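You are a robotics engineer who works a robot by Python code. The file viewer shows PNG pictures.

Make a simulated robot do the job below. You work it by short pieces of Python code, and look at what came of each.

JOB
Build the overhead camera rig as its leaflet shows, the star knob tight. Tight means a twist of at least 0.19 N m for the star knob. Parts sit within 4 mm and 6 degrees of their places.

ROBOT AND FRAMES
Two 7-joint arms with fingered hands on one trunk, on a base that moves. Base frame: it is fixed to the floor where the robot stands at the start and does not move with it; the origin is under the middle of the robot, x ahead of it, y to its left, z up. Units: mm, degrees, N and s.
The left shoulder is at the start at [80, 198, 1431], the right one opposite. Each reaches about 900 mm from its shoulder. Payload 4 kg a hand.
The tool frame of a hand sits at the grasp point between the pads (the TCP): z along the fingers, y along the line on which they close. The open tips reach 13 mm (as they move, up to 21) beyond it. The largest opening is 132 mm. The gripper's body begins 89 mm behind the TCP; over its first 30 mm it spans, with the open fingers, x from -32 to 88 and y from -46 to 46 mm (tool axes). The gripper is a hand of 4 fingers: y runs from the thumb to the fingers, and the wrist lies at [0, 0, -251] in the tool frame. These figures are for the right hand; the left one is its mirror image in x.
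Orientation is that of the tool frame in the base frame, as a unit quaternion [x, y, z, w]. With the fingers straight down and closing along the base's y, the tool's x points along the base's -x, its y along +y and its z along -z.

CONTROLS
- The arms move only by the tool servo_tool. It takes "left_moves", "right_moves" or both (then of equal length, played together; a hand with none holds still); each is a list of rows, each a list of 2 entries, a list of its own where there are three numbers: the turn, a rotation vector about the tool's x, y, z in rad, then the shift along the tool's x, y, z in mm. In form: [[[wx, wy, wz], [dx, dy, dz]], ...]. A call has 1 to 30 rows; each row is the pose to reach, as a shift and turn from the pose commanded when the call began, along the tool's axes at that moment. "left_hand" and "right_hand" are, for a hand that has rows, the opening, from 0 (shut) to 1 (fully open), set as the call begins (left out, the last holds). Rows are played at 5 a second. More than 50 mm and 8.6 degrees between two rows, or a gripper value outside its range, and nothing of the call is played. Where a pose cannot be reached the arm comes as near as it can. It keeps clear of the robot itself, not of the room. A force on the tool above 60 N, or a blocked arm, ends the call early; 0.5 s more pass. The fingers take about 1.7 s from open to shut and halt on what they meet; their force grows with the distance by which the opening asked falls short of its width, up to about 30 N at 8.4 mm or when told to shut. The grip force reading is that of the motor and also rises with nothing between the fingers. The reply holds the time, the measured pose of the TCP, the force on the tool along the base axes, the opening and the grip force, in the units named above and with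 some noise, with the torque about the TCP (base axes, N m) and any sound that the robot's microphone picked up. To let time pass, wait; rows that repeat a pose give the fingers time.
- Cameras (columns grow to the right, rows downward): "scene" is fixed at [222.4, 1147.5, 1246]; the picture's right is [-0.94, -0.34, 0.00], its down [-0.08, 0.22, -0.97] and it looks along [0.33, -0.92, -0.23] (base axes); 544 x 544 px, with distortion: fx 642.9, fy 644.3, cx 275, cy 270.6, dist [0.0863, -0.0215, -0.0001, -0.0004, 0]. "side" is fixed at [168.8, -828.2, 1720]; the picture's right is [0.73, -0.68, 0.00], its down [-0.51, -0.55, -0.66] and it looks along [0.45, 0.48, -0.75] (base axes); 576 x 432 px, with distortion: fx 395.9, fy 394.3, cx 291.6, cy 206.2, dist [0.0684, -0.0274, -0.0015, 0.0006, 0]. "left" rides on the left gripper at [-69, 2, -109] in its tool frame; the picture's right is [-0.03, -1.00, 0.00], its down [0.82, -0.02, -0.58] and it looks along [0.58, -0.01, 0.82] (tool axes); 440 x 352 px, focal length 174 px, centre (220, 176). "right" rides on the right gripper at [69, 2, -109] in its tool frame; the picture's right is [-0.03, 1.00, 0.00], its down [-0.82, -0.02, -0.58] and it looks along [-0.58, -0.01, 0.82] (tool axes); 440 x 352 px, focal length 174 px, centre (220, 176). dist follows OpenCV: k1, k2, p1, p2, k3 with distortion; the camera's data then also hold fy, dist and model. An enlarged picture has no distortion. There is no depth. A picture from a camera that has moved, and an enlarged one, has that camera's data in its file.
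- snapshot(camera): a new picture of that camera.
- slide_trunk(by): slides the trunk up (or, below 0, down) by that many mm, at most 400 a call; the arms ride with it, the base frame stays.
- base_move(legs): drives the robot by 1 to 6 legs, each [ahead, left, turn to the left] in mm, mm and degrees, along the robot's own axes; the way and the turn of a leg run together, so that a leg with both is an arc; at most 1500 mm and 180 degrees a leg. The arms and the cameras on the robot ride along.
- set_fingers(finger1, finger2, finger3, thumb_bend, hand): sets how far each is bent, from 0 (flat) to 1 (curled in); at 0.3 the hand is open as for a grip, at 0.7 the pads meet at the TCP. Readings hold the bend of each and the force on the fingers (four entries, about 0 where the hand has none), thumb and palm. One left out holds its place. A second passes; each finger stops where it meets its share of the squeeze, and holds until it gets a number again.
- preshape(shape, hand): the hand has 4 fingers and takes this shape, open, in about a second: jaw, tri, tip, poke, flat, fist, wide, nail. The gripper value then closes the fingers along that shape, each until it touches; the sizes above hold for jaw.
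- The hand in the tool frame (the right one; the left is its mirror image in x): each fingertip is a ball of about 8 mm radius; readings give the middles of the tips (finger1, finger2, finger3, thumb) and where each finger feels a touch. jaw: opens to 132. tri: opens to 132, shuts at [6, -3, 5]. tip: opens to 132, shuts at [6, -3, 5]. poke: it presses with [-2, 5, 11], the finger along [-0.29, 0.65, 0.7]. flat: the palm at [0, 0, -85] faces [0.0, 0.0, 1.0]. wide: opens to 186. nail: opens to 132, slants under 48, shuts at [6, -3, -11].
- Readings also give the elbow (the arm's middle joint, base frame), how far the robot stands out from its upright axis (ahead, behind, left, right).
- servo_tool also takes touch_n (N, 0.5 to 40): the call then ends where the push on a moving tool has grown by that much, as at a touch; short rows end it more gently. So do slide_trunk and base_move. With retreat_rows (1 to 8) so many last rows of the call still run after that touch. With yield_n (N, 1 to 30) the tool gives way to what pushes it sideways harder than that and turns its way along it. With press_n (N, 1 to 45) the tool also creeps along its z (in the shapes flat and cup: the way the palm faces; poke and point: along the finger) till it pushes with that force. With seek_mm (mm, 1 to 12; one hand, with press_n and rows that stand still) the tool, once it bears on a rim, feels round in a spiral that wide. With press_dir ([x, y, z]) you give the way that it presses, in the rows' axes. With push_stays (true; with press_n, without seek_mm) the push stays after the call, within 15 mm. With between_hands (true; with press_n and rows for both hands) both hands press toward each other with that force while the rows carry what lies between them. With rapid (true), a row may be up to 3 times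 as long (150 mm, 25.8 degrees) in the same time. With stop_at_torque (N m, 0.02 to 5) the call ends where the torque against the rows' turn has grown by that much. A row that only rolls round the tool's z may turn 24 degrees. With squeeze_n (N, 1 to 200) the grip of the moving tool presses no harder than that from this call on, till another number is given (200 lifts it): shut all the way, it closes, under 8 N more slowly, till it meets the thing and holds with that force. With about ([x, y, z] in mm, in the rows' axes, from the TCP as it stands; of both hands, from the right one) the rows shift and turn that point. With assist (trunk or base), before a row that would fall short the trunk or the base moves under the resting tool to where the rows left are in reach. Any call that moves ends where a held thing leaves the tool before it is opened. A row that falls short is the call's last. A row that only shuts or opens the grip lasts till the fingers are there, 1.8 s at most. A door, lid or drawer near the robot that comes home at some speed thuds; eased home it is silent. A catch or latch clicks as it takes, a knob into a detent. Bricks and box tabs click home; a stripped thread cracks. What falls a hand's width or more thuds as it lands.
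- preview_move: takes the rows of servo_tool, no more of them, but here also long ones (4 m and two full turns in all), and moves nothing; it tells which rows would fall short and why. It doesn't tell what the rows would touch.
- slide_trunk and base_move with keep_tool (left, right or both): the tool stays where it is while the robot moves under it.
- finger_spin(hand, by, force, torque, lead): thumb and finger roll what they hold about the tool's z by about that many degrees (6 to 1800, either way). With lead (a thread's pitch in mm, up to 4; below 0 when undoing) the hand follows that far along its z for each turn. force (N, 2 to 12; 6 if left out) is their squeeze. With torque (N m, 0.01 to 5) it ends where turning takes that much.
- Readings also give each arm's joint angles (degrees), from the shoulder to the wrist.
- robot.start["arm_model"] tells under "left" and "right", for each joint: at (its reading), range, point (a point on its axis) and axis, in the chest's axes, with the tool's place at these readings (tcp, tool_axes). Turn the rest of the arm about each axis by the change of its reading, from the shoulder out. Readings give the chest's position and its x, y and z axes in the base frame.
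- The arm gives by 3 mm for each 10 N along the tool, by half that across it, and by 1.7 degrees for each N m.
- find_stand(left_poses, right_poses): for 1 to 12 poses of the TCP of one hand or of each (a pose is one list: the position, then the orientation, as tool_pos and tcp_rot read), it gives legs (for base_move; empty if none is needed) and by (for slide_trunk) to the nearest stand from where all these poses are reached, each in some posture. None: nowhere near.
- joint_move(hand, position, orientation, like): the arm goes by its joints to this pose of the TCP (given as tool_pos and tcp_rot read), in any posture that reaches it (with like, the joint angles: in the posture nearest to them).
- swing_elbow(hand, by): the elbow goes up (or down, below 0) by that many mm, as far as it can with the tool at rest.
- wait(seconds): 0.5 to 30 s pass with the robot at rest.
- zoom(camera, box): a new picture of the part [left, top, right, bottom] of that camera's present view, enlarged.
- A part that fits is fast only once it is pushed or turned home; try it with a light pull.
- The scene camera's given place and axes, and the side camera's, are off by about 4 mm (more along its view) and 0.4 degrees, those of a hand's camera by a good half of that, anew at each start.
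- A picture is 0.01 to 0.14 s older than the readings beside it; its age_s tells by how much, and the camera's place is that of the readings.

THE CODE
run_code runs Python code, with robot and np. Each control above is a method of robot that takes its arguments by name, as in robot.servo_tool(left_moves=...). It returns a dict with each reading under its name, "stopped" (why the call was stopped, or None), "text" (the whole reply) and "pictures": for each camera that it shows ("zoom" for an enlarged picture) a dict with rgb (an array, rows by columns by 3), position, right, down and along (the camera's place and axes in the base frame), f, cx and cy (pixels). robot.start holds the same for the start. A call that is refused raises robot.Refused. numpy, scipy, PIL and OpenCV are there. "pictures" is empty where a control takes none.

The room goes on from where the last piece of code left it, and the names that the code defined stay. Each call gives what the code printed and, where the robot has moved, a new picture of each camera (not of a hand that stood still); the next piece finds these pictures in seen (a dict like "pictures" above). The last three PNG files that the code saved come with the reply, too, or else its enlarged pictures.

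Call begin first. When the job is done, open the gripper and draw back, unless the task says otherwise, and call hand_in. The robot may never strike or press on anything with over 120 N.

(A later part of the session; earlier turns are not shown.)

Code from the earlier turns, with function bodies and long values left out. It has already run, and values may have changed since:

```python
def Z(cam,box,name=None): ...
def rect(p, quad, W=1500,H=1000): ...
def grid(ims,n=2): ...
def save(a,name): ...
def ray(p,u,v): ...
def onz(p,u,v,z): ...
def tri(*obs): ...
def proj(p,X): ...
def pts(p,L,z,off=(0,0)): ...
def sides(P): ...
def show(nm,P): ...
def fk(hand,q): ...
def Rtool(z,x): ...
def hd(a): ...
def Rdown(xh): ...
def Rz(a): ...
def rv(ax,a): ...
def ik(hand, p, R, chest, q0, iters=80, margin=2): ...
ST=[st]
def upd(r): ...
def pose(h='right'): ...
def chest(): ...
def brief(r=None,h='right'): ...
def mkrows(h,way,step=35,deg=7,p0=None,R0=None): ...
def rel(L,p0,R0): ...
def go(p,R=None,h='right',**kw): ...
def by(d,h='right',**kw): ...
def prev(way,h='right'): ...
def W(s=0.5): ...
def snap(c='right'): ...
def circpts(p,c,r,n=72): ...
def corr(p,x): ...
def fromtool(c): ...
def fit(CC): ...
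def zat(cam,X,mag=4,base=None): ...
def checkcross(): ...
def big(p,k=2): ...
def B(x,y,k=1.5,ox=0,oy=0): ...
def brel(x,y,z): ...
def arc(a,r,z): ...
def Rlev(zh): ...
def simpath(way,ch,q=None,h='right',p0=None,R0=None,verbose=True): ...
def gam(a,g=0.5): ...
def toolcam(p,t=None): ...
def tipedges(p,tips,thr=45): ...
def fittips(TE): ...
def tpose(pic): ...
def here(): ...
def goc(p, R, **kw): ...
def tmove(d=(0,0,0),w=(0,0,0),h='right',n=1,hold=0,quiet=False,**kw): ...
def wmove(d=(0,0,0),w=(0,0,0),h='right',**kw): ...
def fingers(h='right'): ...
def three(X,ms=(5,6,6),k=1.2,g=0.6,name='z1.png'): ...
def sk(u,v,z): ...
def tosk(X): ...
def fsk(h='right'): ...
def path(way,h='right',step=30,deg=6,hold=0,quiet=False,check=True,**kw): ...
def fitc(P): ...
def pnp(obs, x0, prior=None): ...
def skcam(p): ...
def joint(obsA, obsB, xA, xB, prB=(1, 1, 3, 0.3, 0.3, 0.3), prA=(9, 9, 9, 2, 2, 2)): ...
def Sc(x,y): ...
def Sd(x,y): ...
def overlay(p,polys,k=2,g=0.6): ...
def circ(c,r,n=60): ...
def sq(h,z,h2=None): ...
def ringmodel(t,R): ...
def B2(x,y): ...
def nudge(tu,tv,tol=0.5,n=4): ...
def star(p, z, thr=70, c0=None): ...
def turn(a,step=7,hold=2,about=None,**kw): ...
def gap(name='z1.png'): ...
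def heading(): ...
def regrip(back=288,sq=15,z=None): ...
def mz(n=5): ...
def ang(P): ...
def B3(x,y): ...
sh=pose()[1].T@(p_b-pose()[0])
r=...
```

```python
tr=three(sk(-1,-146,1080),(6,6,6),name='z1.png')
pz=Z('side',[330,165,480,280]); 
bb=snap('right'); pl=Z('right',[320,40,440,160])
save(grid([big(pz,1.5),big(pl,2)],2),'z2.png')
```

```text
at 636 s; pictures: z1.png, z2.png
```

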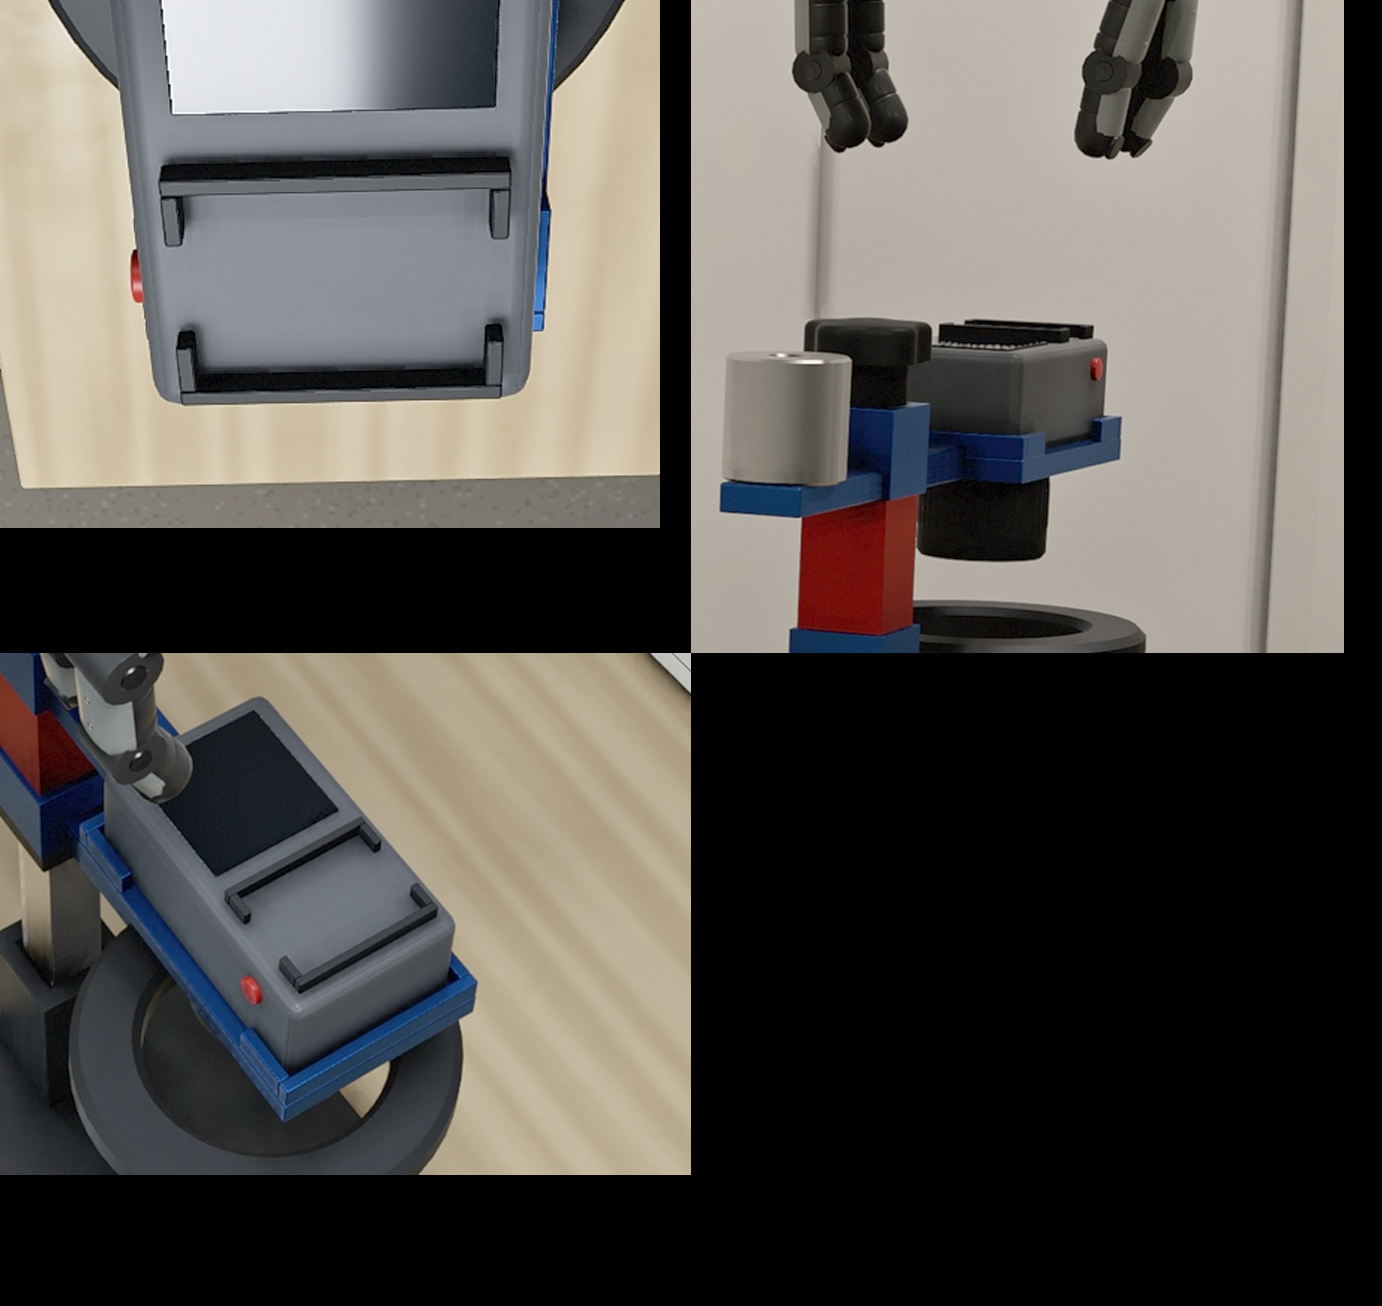

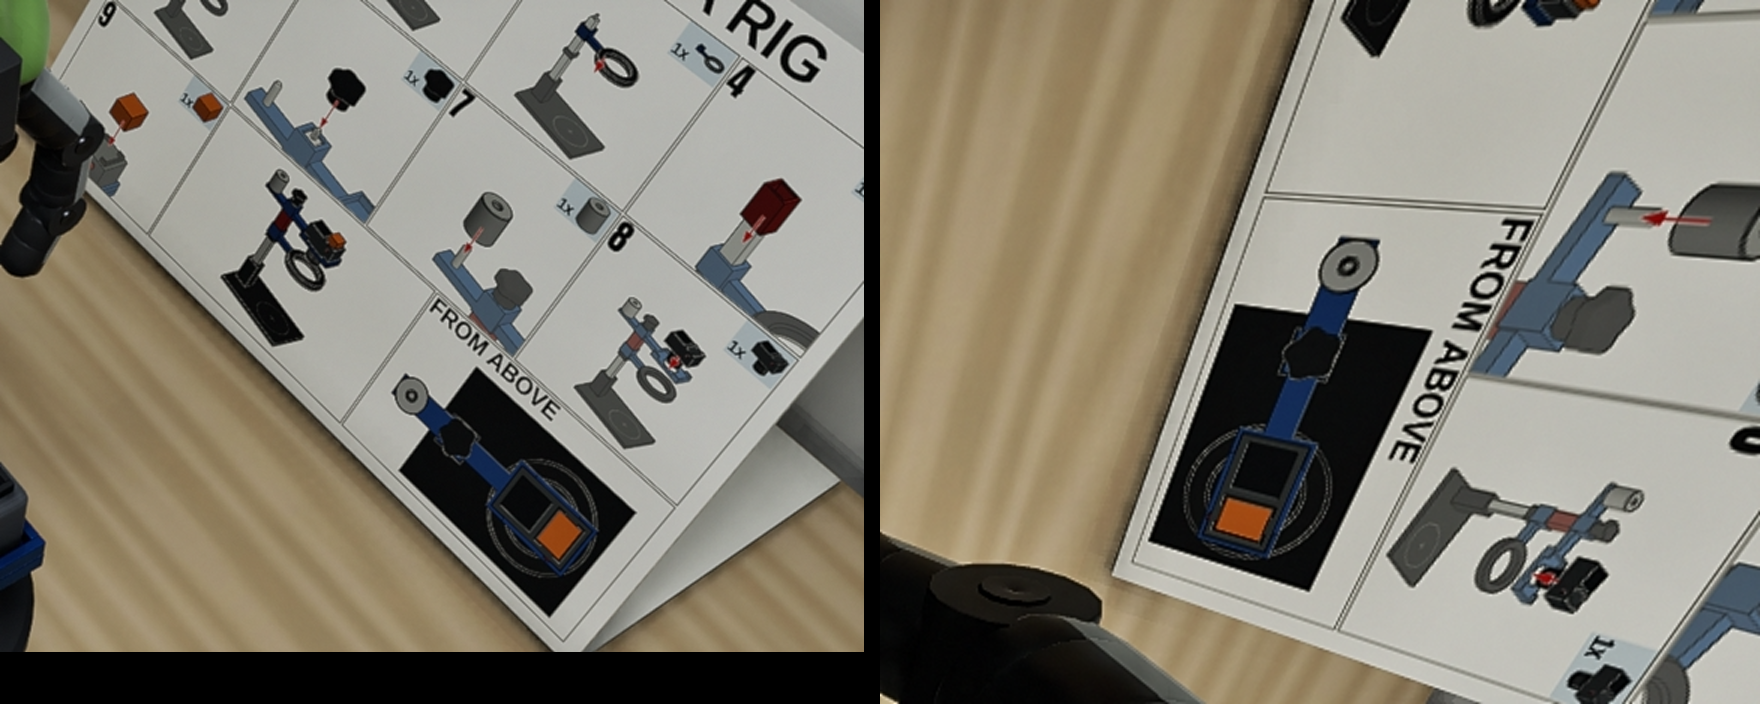

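```python
H=[(160,182),(510,174),(180,404),(500,398)]
S=[(225,893),(362,818),(297,981),(437,906)]
TC=[]
for h_,s_ in zip(H,S):
    X,e=tri((tr[0],*B(*h_)),(tr[2],*Sd(*s_))); TC.append(tosk(X)); print(np.round(tosk(X),1),np.round(e,1))
print(np.mean(TC,0))
for z in (1080,1082,1084):
    print(z,[np.round(tosk(onz(tr[0],*B(*h_),z))[:2],1).tolist() for h_ in H])
# scene: top corners near-wall right(1068,327) far wall right (1093,324), near wall left (940,325)
for h_,s_ in zip([(160,182),(510,174)],[(1060,328),(940,325)]):
    X,e=tri((tr[0],*B(*h_)),(tr[1],*Sc(*s_))); print(np.round(tosk(X),1),np.round(e,1))
print(chest())
```

```text
[ -22.6 -129.7 1084.3] [0.4 0.4]
[  22.9 -129.8 1085. ] [0.3 0.3]
[ -22.6 -163.9 1084.4] [0.2 0.2]
[  23.  -164.6 1084. ] [0.3 0.3]
[   0.2 -147.  1084.4]
1080 [[-22.8, -131.9], [23.2, -132.0], [-23.0, -166.9], [23.1, -167.1]]
1082 [[-22.5, -131.0], [23.0, -131.0], [-22.8, -165.6], [22.9, -165.7]]
1084 [[-22.3, -130.1], [22.7, -130.1], [-22.5, -164.2], [22.7, -164.4]]
[ -22.7 -130.2 1084.2] [0.5 0.5]
[  22.4 -130.7 1083.2] [0.5 0.5]
(81.4, -58.2, 1408.1, np.float64(-10.195176857832102))
at 636 s; pictures: none, as the robot has not moved
```

```python
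tray=sk(0.1,-147.2,1084.2)
bat=np.array([569.5,-117.4,819.4])
way=[(np.array([560,-300,1160.]),Rdown(30)),(np.array([569.5,-117.4,1130]),Rdown(-20)),(np.array([569.5,-117.4,900]),Rdown(-24.4)),(np.array([569.5,-117.4,820]),Rdown(-24.4))]
p0,R0=pose(); Lp=mkrows('right',way,80,20)
print(robot.preview_move(right_moves=rel(Lp[:30],p0,R0))['text'])
```

```text
right hand would fall short: row 1, 2, 3, 4, 5, 6, 7 (row 1: joint 3, 6 at its end (1 is at the shoulder); short by 68.0 mm and 16.0 degrees; another posture of the arm reaches the last pose; with assist the robot looks for a place from which the rows are in reach)
right fingertips at the last pose, as now bent (base frame): [[567.0, -166.0, 818.0], [534.0, -151.0, 818.0], [571.0, -69.0, 818.0], [604.0, -83.0, 818.0]]
at 636 s; pictures: scene, side
```

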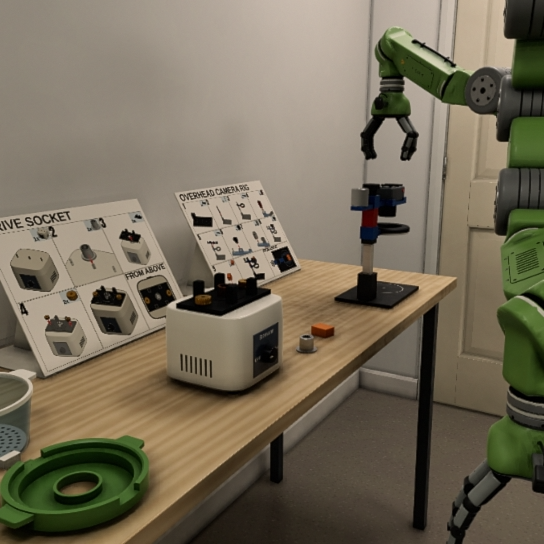

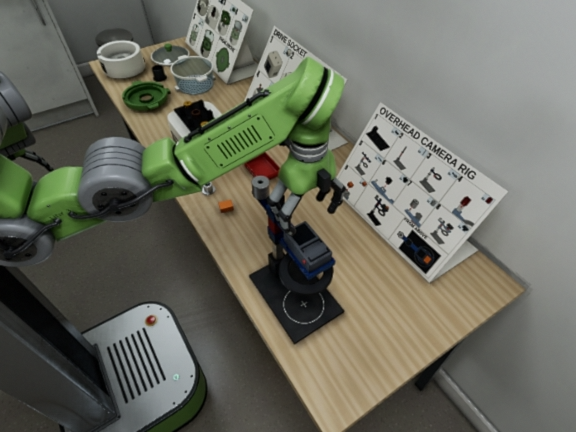

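```python
r=robot.wait(0.5); print(r['text'])
for j in robot.start['arm_model']['right']['joints'] if 'joints' in robot.start['arm_model']['right'] else []: print(j['range'])
def pv(way):
    p0,R0=pose(); Lp=mkrows('right',way,60,15)
    print(len(Lp),robot.preview_move(right_moves=rel(Lp[:30],p0,R0))['text'].split('\n')[0])
sh=np.array([125,-266.])
def pol(r,a,z): return np.array([*(sh+r*hd(a)[:2]),z])
pv([(pol(470,-31,1150),Rdown(80))])
pv([(pol(490,-31,1150),Rdown(80)),(pol(490,-10,1150),Rdown(60)),(pol(490,18,1140),Rdown(20))])
pv([(pol(520,-31,1140),Rdown(80)),(pol(520,-10,1140),Rdown(60)),(pol(520,18,1140),Rdown(20))])
```

```text
Traceback (most recent call last):
  File "code119", line 1, in <module>
    r=robot.wait(0.5); print(r['text'])
TypeError: Robot.__getattr__.<locals>.call() takes 0 positional arguments but 1 was given
at 636 s; pictures: none, as the robot has not moved
```

```python
r=upd(robot.wait(seconds=0.5)); print(r['text'])
def pv(way):
    p0,R0=pose(); Lp=mkrows('right',way,60,15)
    print(len(Lp),robot.preview_move(right_moves=rel(Lp[:30],p0,R0))['text'].split('\n')[0])
sh=np.array([125,-266.])
def pol(r,a,z): return np.array([*(sh+r*hd(a)[:2]),z])
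pv([(pol(470,-31,1150),Rdown(80))])
pv([(pol(490,-31,1150),Rdown(80)),(pol(490,-10,1150),Rdown(60)),(pol(490,18,1140),Rdown(20))])
pv([(pol(520,-31,1140),Rdown(80)),(pol(520,-10,1140),Rdown(60)),(pol(520,18,1140),Rdown(20))])
print(robot.start['arm_model']['right'])
```

```text
time: 636.6
left_tool_pos: [177.4, 450.8, 786.4]
left_tcp_rot: [0.726, -0.688, -0.002, -0.004]
left_force: [-0.3, 0.1, 0.5]
left_mean force: [-0.06, -0.18, 0.05]
left_moment: [0.0, -0.01, 0.0]
left_width: 131.7
left_finger_force: 0.2
left_shape: jaw
left_bend: [0.3, 0.3, 0.3, 0.3]
left_finger forces: [0.1, 0.1, 0.1, 0.0, 0.0, 0.1]
left_fingertips: [[-18.2, 74.4, 5.1], [17.9, 74.3, 4.5], [18.0, -75.0, 5.0], [-18.1, -73.4, 5.8]]
left_joint angles: [103.3, -27.7, 56.2, 50.9, 151.8, 94.4, -118.4]
left_elbow: [191.4, 156.0, 1127.1]
right_tool_pos: [513.8, -503.5, 1158.8]
right_tcp_rot: [0.764, 0.645, 0.003, 0.001]
right_force: [-0.7, 0.0, -0.3]
right_mean force: [0.47, 0.01, 0.01]
right_moment: [0.01, -0.01, 0.01]
right_width: 73.7
right_finger_force: 0.1
right_shape: jaw
right_bend: [0.47, 0.48, 0.48, 0.48]
right_finger forces: [0.0, 0.1, 0.1, 0.0, 0.1, 0.0]
right_fingertips: [[18.6, 45.3, 4.9], [-17.9, 45.4, 4.2], [-18.3, -45.2, 4.7], [18.2, -46.0, 5.4]]
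right_joint angles: [21.4, 2.7, 96.3, 18.7, 72.0, -161.2, 49.8]
right_elbow: [265.3, -353.1, 1300.5]
trunk travel left (down, up): [-818.0, 22.0]
robot x, y, heading: [80.9, -57.3, -10.1]
stands out: [578.0, 275.0, 611.0, 424.0]
chest position: [81.3, -58.3, 1408.2]
chest axes: [[0.9842, -0.177, -0.0011], [0.177, 0.9842, -0.0001], [0.0011, -0.0001, 1.0]]
1 every row is in reach
8 every row is in reach
11 every row is in reach
{'at': [18.62, -40.72, 66.94, 88.2, 63.53, -152.08, -45.08], 'range': [[-107.0, 107.0], [-66.0, 124.0], [-26.0, 95.0], [2.0, 147.0], [-164.0, 164.0], [-164.0, 164.0], [-172.0, 172.0]], 'point': [[78.2, -196.7, 100.4], [78.4, -196.8, 0.3], [-25.3, -161.9, -127.1], [75.8, -195.9, -261.7], [174.1, -229.1, -254.0], [353.1, -289.3, -168.0], [353.2, -289.4, -238.0]], 'axis': [[0.0011, -0.0005, -1.0], [-0.3192, -0.9477, 0.0001], [-0.3192, -0.9477, 0.0001], [-0.3192, -0.9477, 0.0001], [0.8625, -0.2905, 0.4144], [0.6126, -0.6137, -0.4981], [0.0019, -0.0014, -1.0]], 'slides': [False, False, False, False, False, False, False], 'tcp': [353.6, -289.7, -419.4], 'tool_axes': [[-1.0, -0.0003, -0.0019], [-0.0003, 1.0, -0.0014], [0.0019, -0.0014, -1.0]]}
at 637 s; pictures: scene, side
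```

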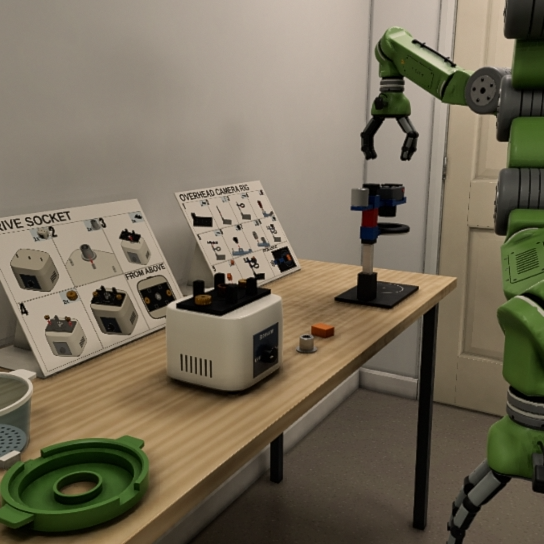

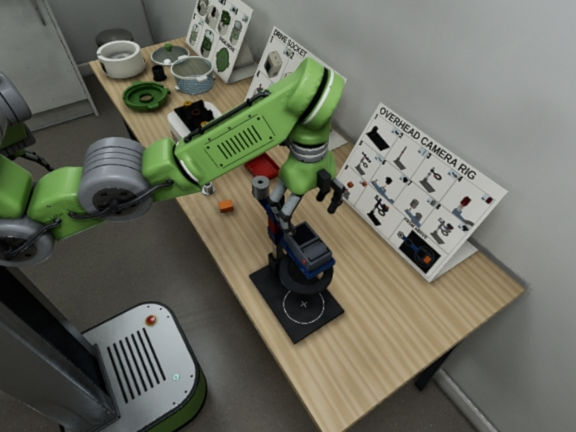

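```python
path([(pol(500,-31,1150),Rdown(80)),(pol(500,-10,1150),Rdown(60)),(pol(500,18,1140),Rdown(20))])
print(robot.wait(seconds=0.5)['right_elbow'])
pv([(np.array([569.5,-117.4,1000]),Rdown(-10)),(np.array([569.5,-117.4,900]),Rdown(-24.4)),(np.array([569.5,-117.4,820]),Rdown(-24.4))])
pv([(np.array([569.5,-117.4,1000]),Rdown(90)),(np.array([569.5,-117.4,900]),Rdown(155.6)),(np.array([569.5,-117.4,820]),Rdown(155.6))])
```

```text
t 640.7 right p [ 599.7 -110.8 1140. ] x [0.938, 0.347, 0.0] z [0.004, -0.009, -1.0] F [0.1, 0.0, 0.3] M [-0.01, 0.03, 0.02] w 73.8 g 0.1 stop: None
   >> right joints allow a turn about the tool's z of: [30.0, -330.0]
[308.3, -206.6, 1332.1]
7 every row is in reach
12 every row is in reach
at 641 s; pictures: scene, right, side
```

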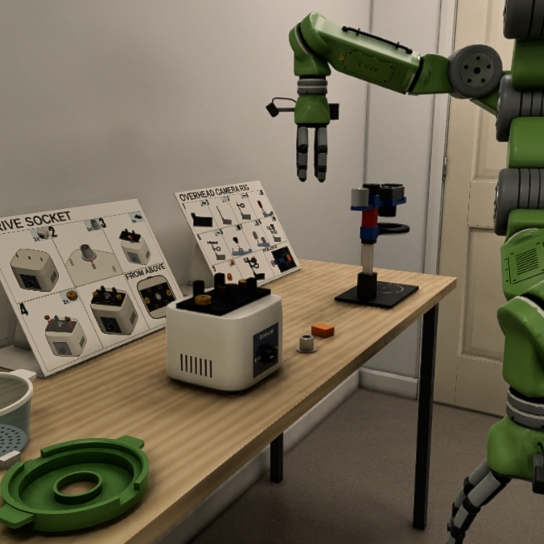

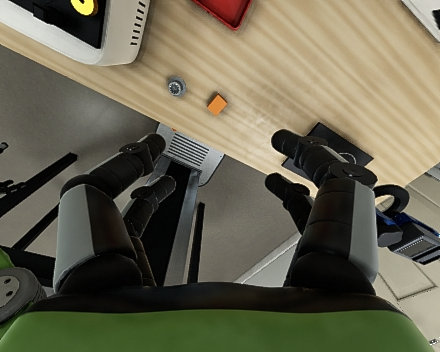

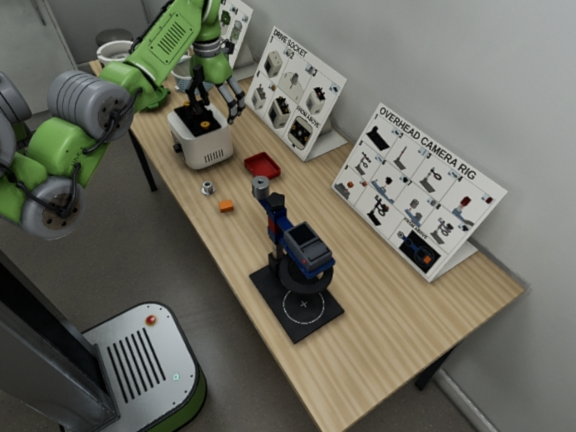

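```python
tmove(hold=3,right_hand=0.40,quiet=True)
path([(np.array([569.5,-117.4,1000]),Rdown(-10)),(np.array([569.5,-117.4,880]),Rdown(-24.4))],hold=2)
r=robot.wait(seconds=0.5); print(r['right_joint angles'] if 'right_joint angles' in r else r.keys(), r['right_elbow'])
ob=three(bat,(4,6,6))
```

```text
t 645.9 right p [ 568.  -116.5  881.5] x [0.907, -0.422, -0.0] z [0.0, 0.002, -1.0] F [0.37, 0.26, -0.87] M [-0.01, 0.01, 0.0] w 52.9 g 0.1 stop: None
   >> right joints allow a turn about the tool's z of: [10.0, -340.0]
[-28.6, 0.4, 71.9, 7.4, 28.8, -95.1, 161.9] [285.9, -210.5, 1223.7]
at 646 s; pictures: scene, right, side, z1.png
```

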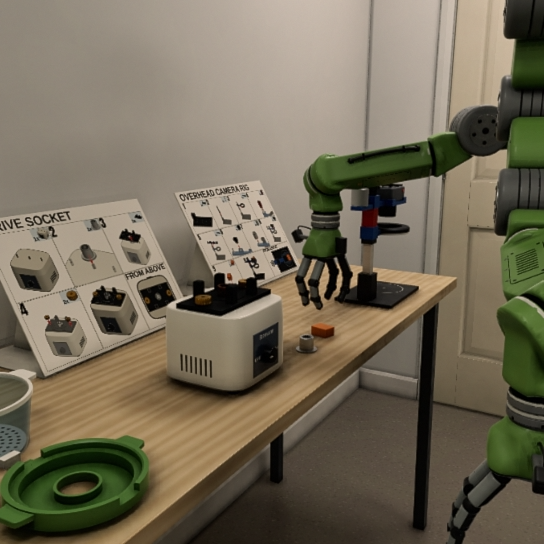

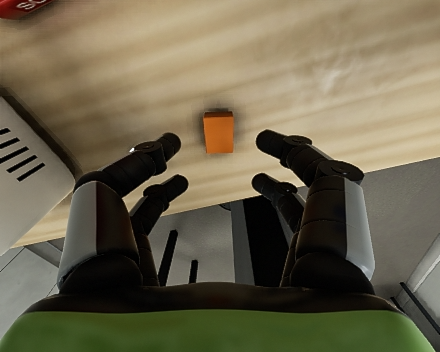

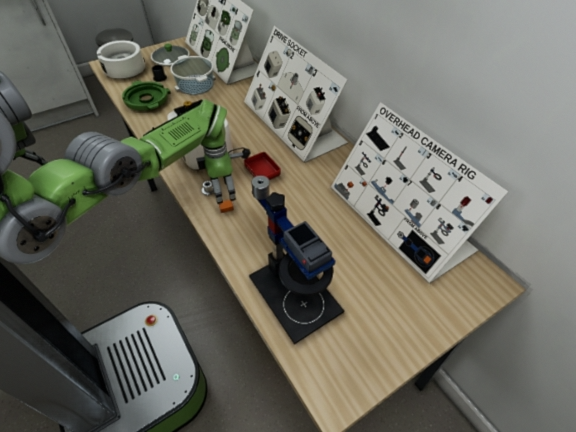

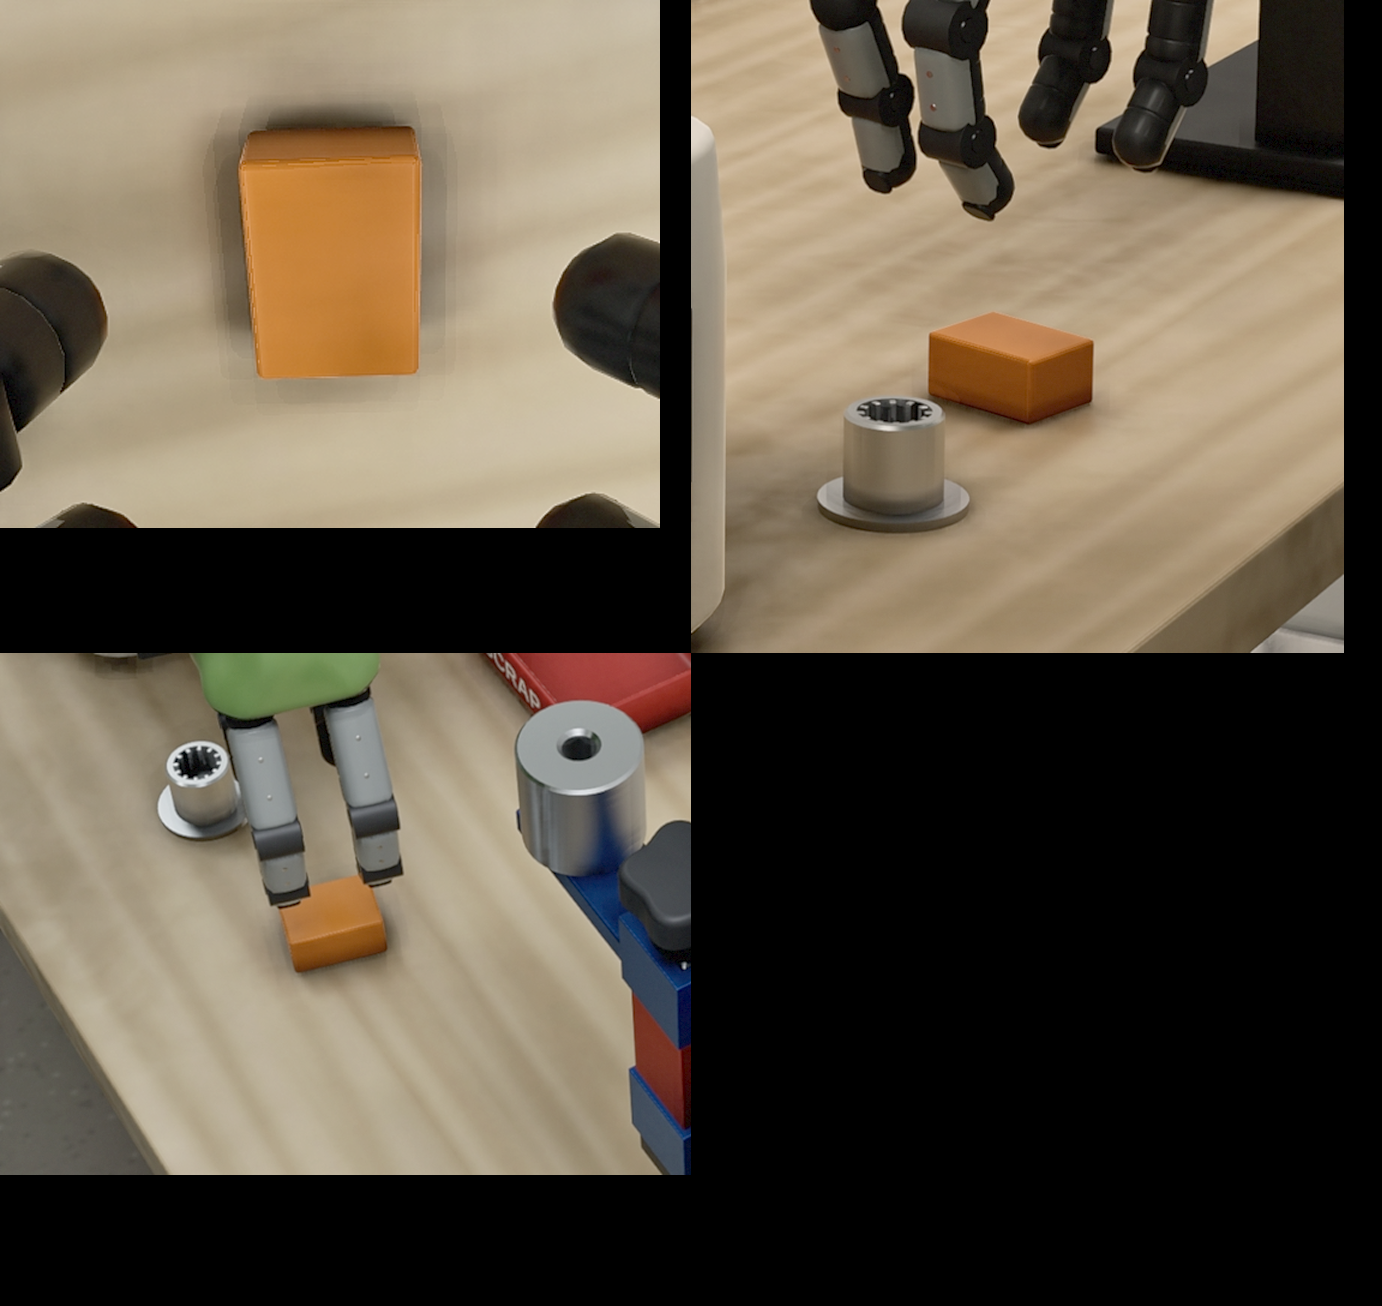

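```python
H=[(241,164),(421,159),(258,378),(419,374)]; S=[(929,334),(994,313),(1030,362),(1094,341)]
C=[]
for h_,s_ in zip(H,S):
    X,e=tri((ob[0],*B(*h_)),(ob[1],*Sc(*s_))); C.append(X); print(np.round(X,1),np.round(e,1))
C=np.array(C); print(C.mean(0))
for z in (818,819,820):
    Q=pts(ob[0],[B(*h_) for h_ in H],z); a=(Q[0]+Q[1]-Q[2]-Q[3])/2; b=(Q[1]+Q[3]-Q[0]-Q[2])/2
    print(z,np.round(Q.mean(0),1),np.linalg.norm(a).round(1),np.linalg.norm(b).round(1),np.degrees(np.arctan2(a[1],a[0])).round(1),(np.degrees(np.arctan2(b[1],b[0]))+90).round(1))
for s_ in [(929,395),(1030,424),(1093,402)]: print(np.round(onz(ob[1],*Sc(*s_),800),1))
print(pose()[0])
```

```text
[ 593.1 -112.4  819.3] [1.3 1.3]
[ 580.7 -138.9  819.2] [1.2 1.2]
[557.9 -96.3 819.7] [1.1 1.1]
[ 545.6 -122.9  819.4] [1.2 1.2]
[ 569.3 -117.6  819.4]
818 [ 567.6 -117.7  818. ] 39.1 29.6 -24.8 -24.9
819 [ 567.9 -117.9  819. ] 38.8 29.4 -24.8 -24.9
820 [ 568.3 -118.1  820. ] 38.6 29.2 -24.8 -24.9
[ 594.1 -112.2  800. ]
[558.9 -97.1 800. ]
[ 546.5 -122.4  800. ]
[ 568.  -116.5  881.5]
at 646 s; pictures: none, as the robot has not moved
```

```python
bc=np.array([568.4,-117.9,818.5])
go(bc+[0,0,22],Rdown(-24.8),hold=2)
go(bc,Rdown(-24.8),step=5,hold=2,touch_n=5)
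t=tosk(bc); nudge(t[0],t[1],0.4,3)
print(pose()[0],heading()); fingers()
ob=three(bat,(3,6,6))
```

```text
t 647.6 right p [ 568.2 -117.3  840.7] x [0.911, -0.413, 0.0] z [0.0, -0.0, -1.0] F [0.24, 0.02, -0.06] M [-0.02, -0.04, 0.0] w 52.9 g 0.1 stop: None
   >> right joints allow a turn about the tool's z of: [10.0, -340.0]
t 649.3 right p [ 569.1 -118.8  817. ] x [0.907, -0.422, -0.005] z [-0.006, -0.001, -1.0] F [-0.02, 0.29, 0.18] M [0.0, 0.03, -0.02] w 52.9 g 0.3 stop: None
   >> right joints allow a turn about the tool's z of: [10.0, -330.0]
 nudge pos [-12.9 279.  817.1] F [-0.3, 0.2, -0.0] M [-0.01, -0.01, 0.02]
 nudge pos [-13.6 279.1 817.3] F [-0.4, 0.0, 0.1] M [-0.02, -0.01, 0.0]
 nudge pos [-13.6 279.1 817.2] F [0.3, -0.0, -0.0] M [0.02, -0.04, 0.03]
[ 568.5 -118.4  817.2] -24.958649076576133
tips [[17.8, 33.9, 4.6], [-17.8, 34.5, 4.5], [-18.0, -33.1, 5.1], [17.7, -34.7, 5.1]] ff [0.0, 0.1, 0.0, 0.0, 0.1, 0.1] bend [0.54, 0.54, 0.54, 0.54] w 52.9
at 651 s; pictures: scene, right, side, z1.png
```

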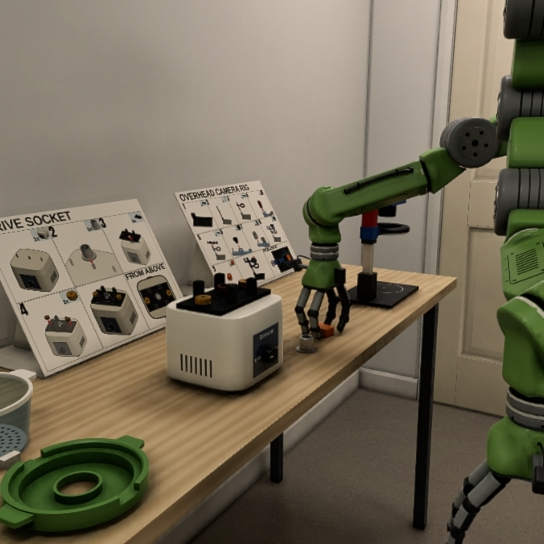

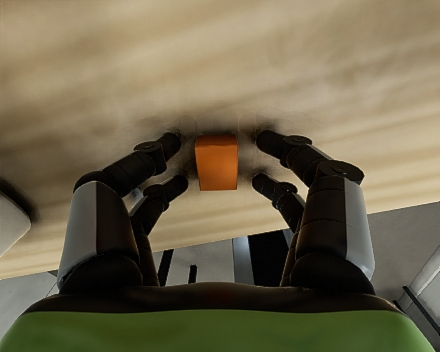

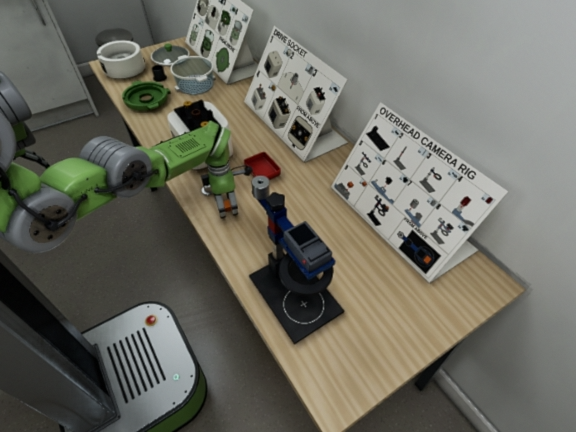

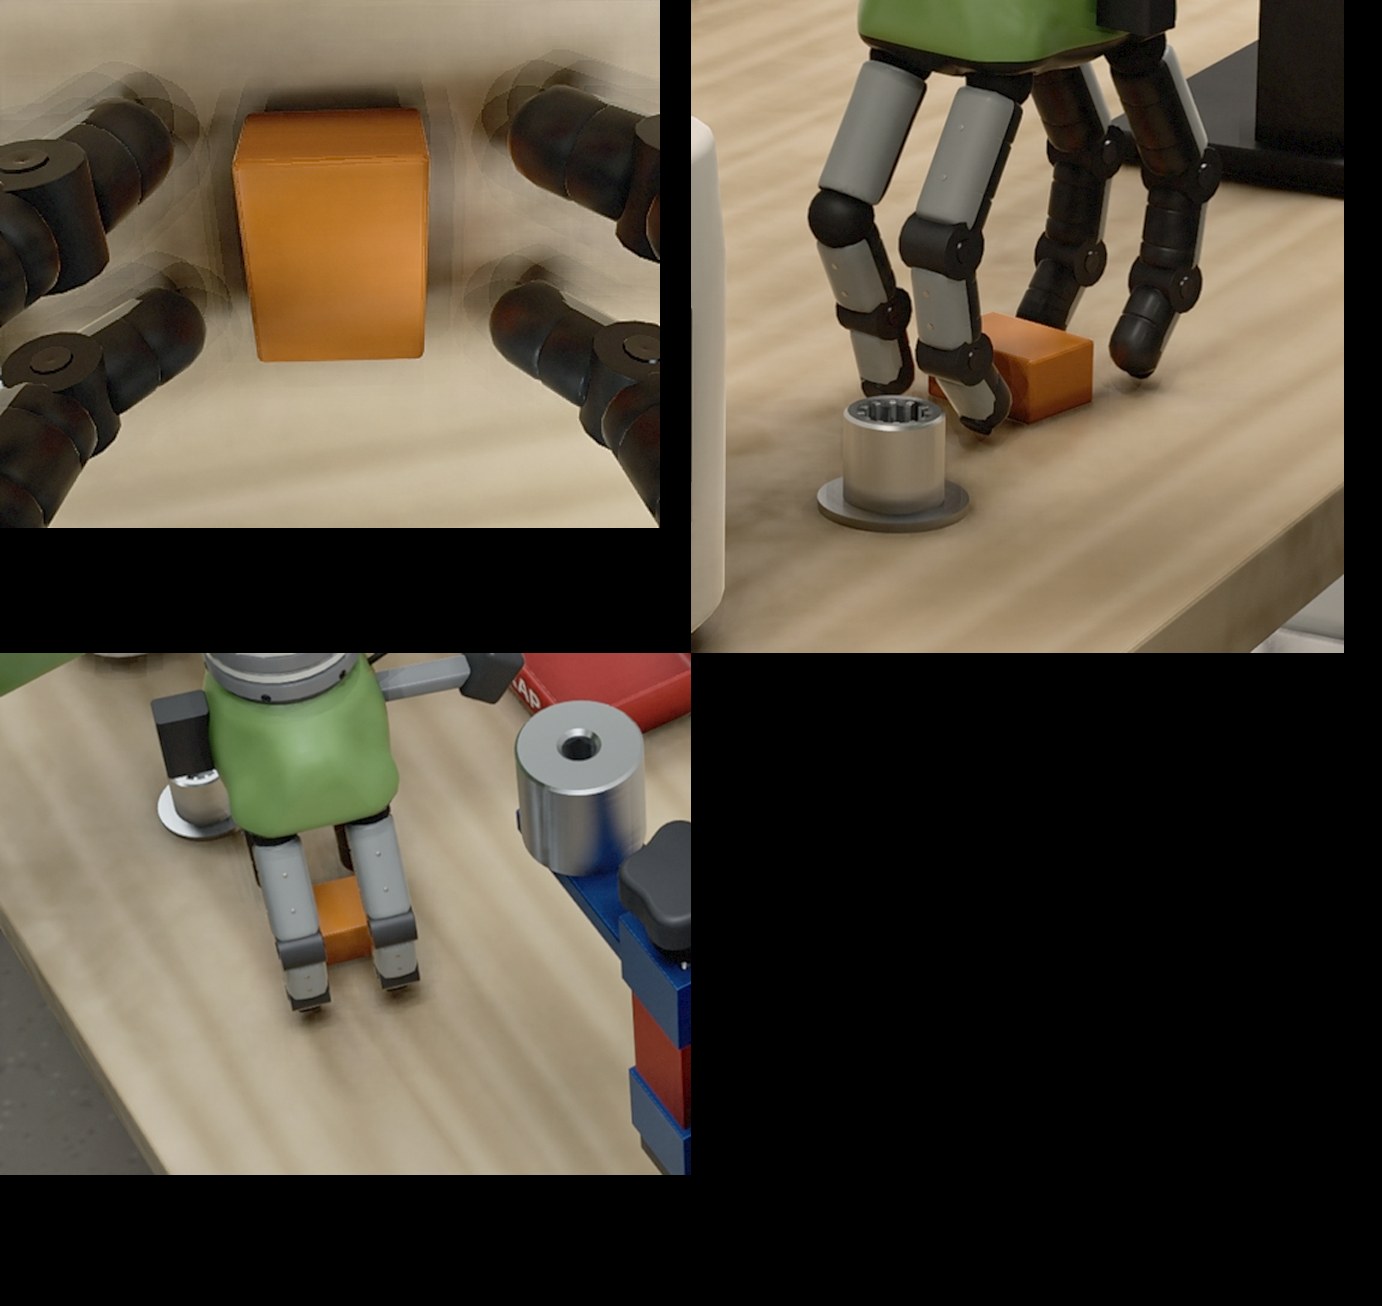

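```python
tc=toolcam(ob[0])
H=[(234,163),(429,158),(258,361),(424,358)]
zt=pose()[0][2]-819.3
Q=pts(tc,[B(*h_) for h_ in H],zt); print(np.round(Q,1),Q.mean(0).round(1))
# fingertip ball extremes (inner-most point)
for n,h_ in dict(a=(174,146),b=(508,142),c=(206,328),d=(489,321)).items(): print(n,np.round(onz(tc,*B(*h_),4.8),1))
```

```text
[[ 18.7 -15.7  -2.1]
 [ 18.7  13.3  -2.1]
 [-19.6 -15.7  -2.1]
 [-19.7  13.7  -2.1]] [-0.5 -1.1 -2.1]
a [ 18.7 -26.    4.8]
b [17.9 26.3  4.8]
c [-17.2 -25.7   4.8]
d [-17.1  26.    4.8]
at 651 s; pictures: none, as the robot has not moved
```

```python
tmove((-0.7,-0.9,-1.8),hold=2); print(pose()[0])
tmove(hold=8,right_hand=0.0,squeeze_n=12); fingers()
zg=pose()[0][2]
wmove((0,0,24),n=3,hold=2); fingers()
ob=three(pose()[0]-[0,0,8],(3,6,6))
```

```text
t 652.1 right p [ 567.3 -116.9  817.9] x [0.907, -0.422, -0.005] z [-0.006, -0.001, -1.0] F [-0.38, -0.18, -0.25] M [-0.02, 0.02, -0.01] w 52.9 g 0.1 stop: None
   >> right joints allow a turn about the tool's z of: [10.0, -340.0]
[ 567.3 -116.9  817.9]
t 655.3 right p [ 567.2 -117.2  817.8] x [0.907, -0.422, -0.006] z [-0.006, 0.001, -1.0] F [-0.08, 0.11, 0.15] M [0.0, 0.02, -0.02] w 25.8 g 11.5 stop: None
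   >> right joints allow a turn about the tool's z of: [10.0, -340.0]
tips [[18.6, 21.0, 5.0], [-17.9, 20.2, 4.3], [-18.4, -19.7, 5.3], [17.8, -19.7, 5.2]] ff [10.9, 10.6, 10.4, 0.0, 11.0, 0.1] bend [0.62, 0.63, 0.63, 0.62] w 25.8
t 656.4 right p [ 567.2 -117.8  843.6] x [0.907, -0.422, -0.006] z [-0.006, 0.001, -1.0] F [-0.72, 0.23, -0.27] M [-0.03, 0.03, -0.02] w 25.8 g 11.8 stop: None
   >> right joints allow a turn about the tool's z of: [10.0, -340.0]
tips [[18.6, 21.0, 5.0], [-17.9, 20.2, 4.3], [-18.4, -19.7, 5.3], [17.8, -19.7, 5.2]] ff [10.9, 10.7, 10.6, 0.0, 11.0, 0.0] bend [0.62, 0.63, 0.63, 0.62] w 25.8
at 656 s; pictures: scene, right, side, z1.png
```

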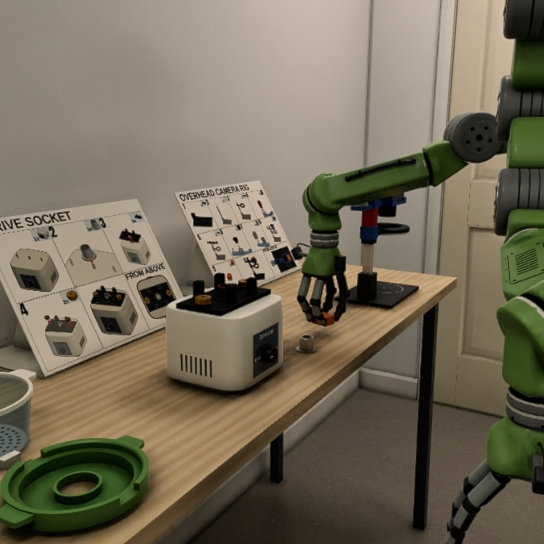

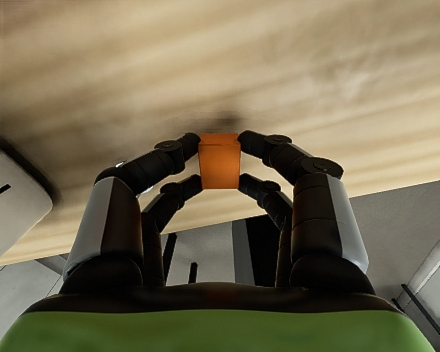

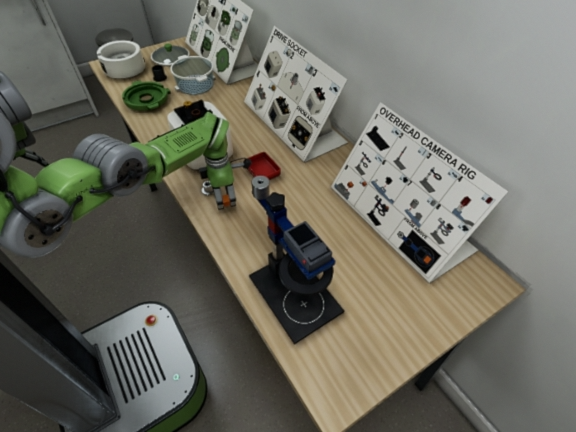

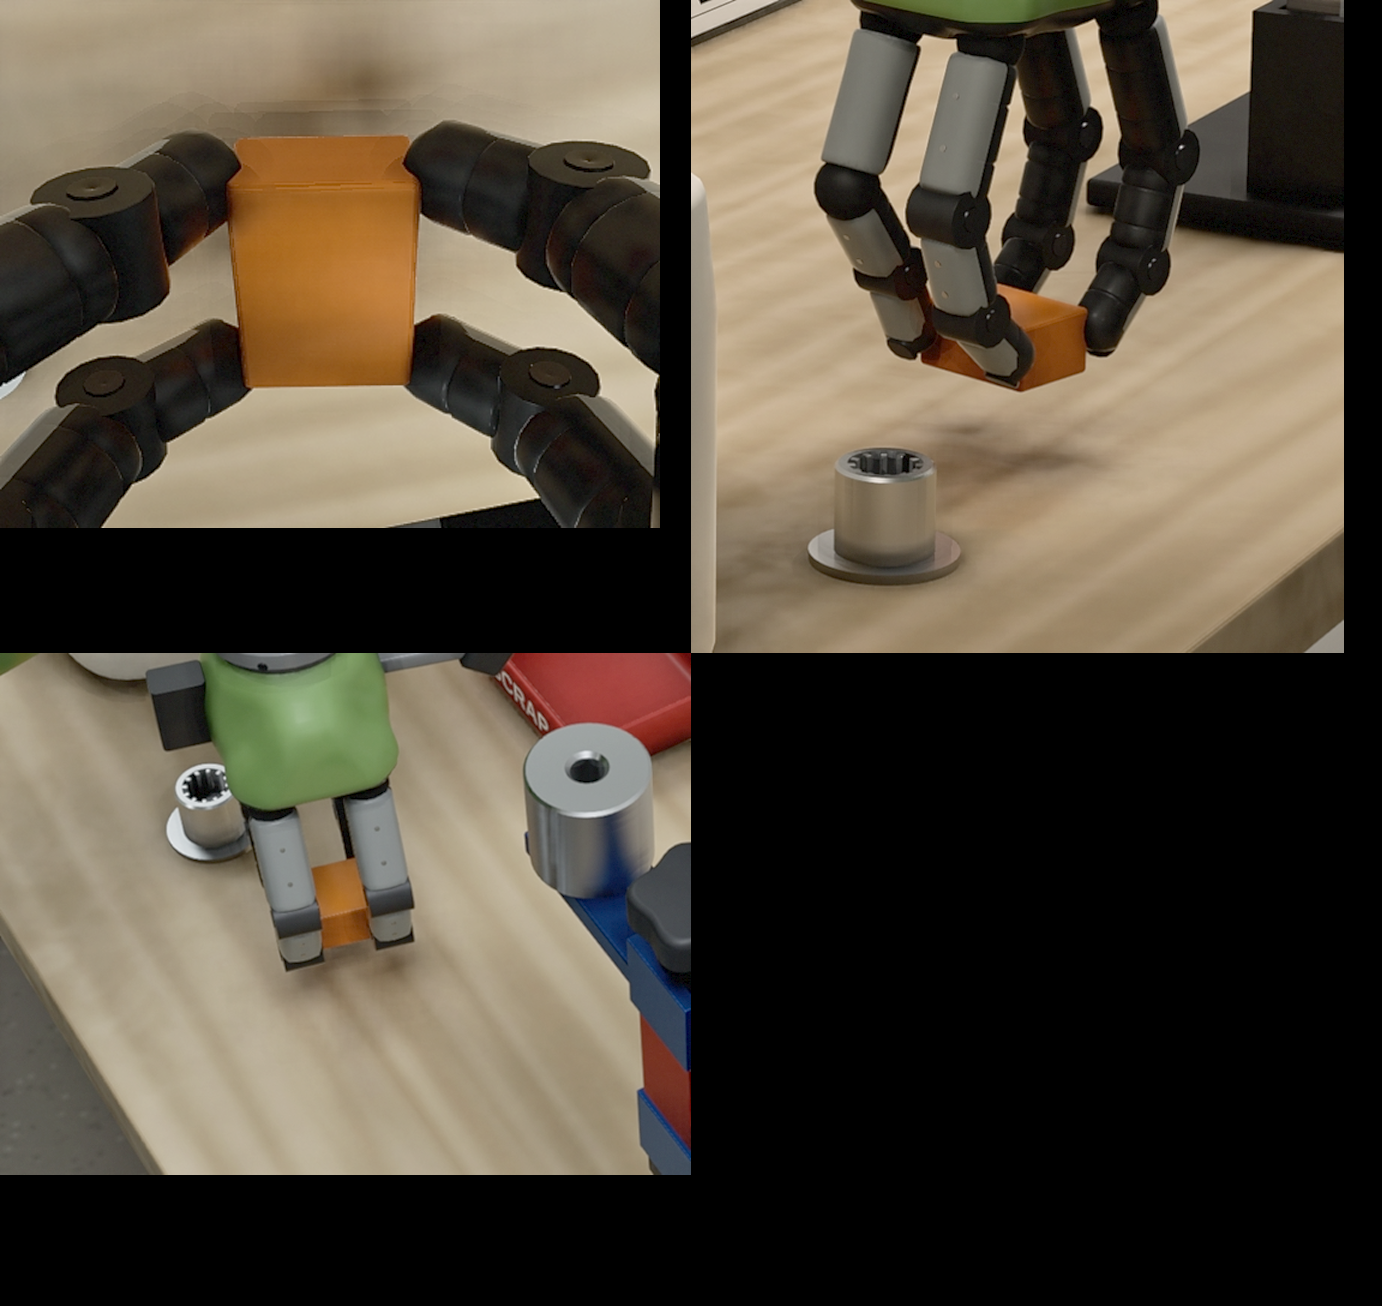

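```python
tc=toolcam(ob[0])
Q=pts(tc,[B(*h_) for h_ in [(228,186),(420,183),(245,387),(412,385)]],-1.5); print(np.round(Q,1),Q.mean(0).round(1))
print(np.round(pts(tc,[B(*h_) for h_ in [(236,139),(409,135)]],17.8),1))
path([(np.array([569.5,-117.4,1000]),Rdown(-10)),(pol(500,18,1140),Rdown(20)),(pol(500,0,1148),Rdown(10)),(pol(500,-18,1148),Rdown(0)),(pol(490,-35,1148),Rdown(-9.9))],step=25)
fingers()
go(sk(0.1,-147.2,1118),Rdown(-9.9),step=8,hold=2); fsk()
o=three(sk(0,-147,1090),(3,6,6))
```

```text
[[ 19.9 -13.4  -1.5]
 [ 19.6  15.2  -1.5]
 [-18.7 -14.2  -1.5]
 [-19.1  15.4  -1.5]] [ 0.4  0.8 -1.5]
[[ 19.7 -14.   17.8]
 [ 19.5  15.3  17.8]]
t 664.8 right p [ 526.2 -547.  1148.9] x [0.985, -0.171, -0.001] z [0.001, 0.008, -1.0] F [-0.3, -0.2, -0.4] M [0.03, 0.03, 0.01] w 25.9 g 12.2 stop: None
   >> right joints allow a turn about the tool's z of: [50.0, -310.0]
tips [[18.0, 19.8, 4.7], [-17.9, 20.2, 4.3], [-18.4, -19.7, 5.3], [17.8, -19.7, 5.2]] ff [10.7, 11.0, 11.3, 0.1, 10.6, 0.1] bend [0.63, 0.63, 0.63, 0.62] w 25.9
t 666.4 right p [ 508.2 -540.1 1117.2] x [0.985, -0.171, 0.006] z [0.006, -0.005, -1.0] F [-0.02, 0.31, -0.49] M [-0.03, 0.05, 0.04] w 25.9 g 12.5 stop: None
   >> right joints allow a turn about the tool's z of: [50.0, -310.0]
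at 666 s; pictures: scene, right, side, z1.png
```

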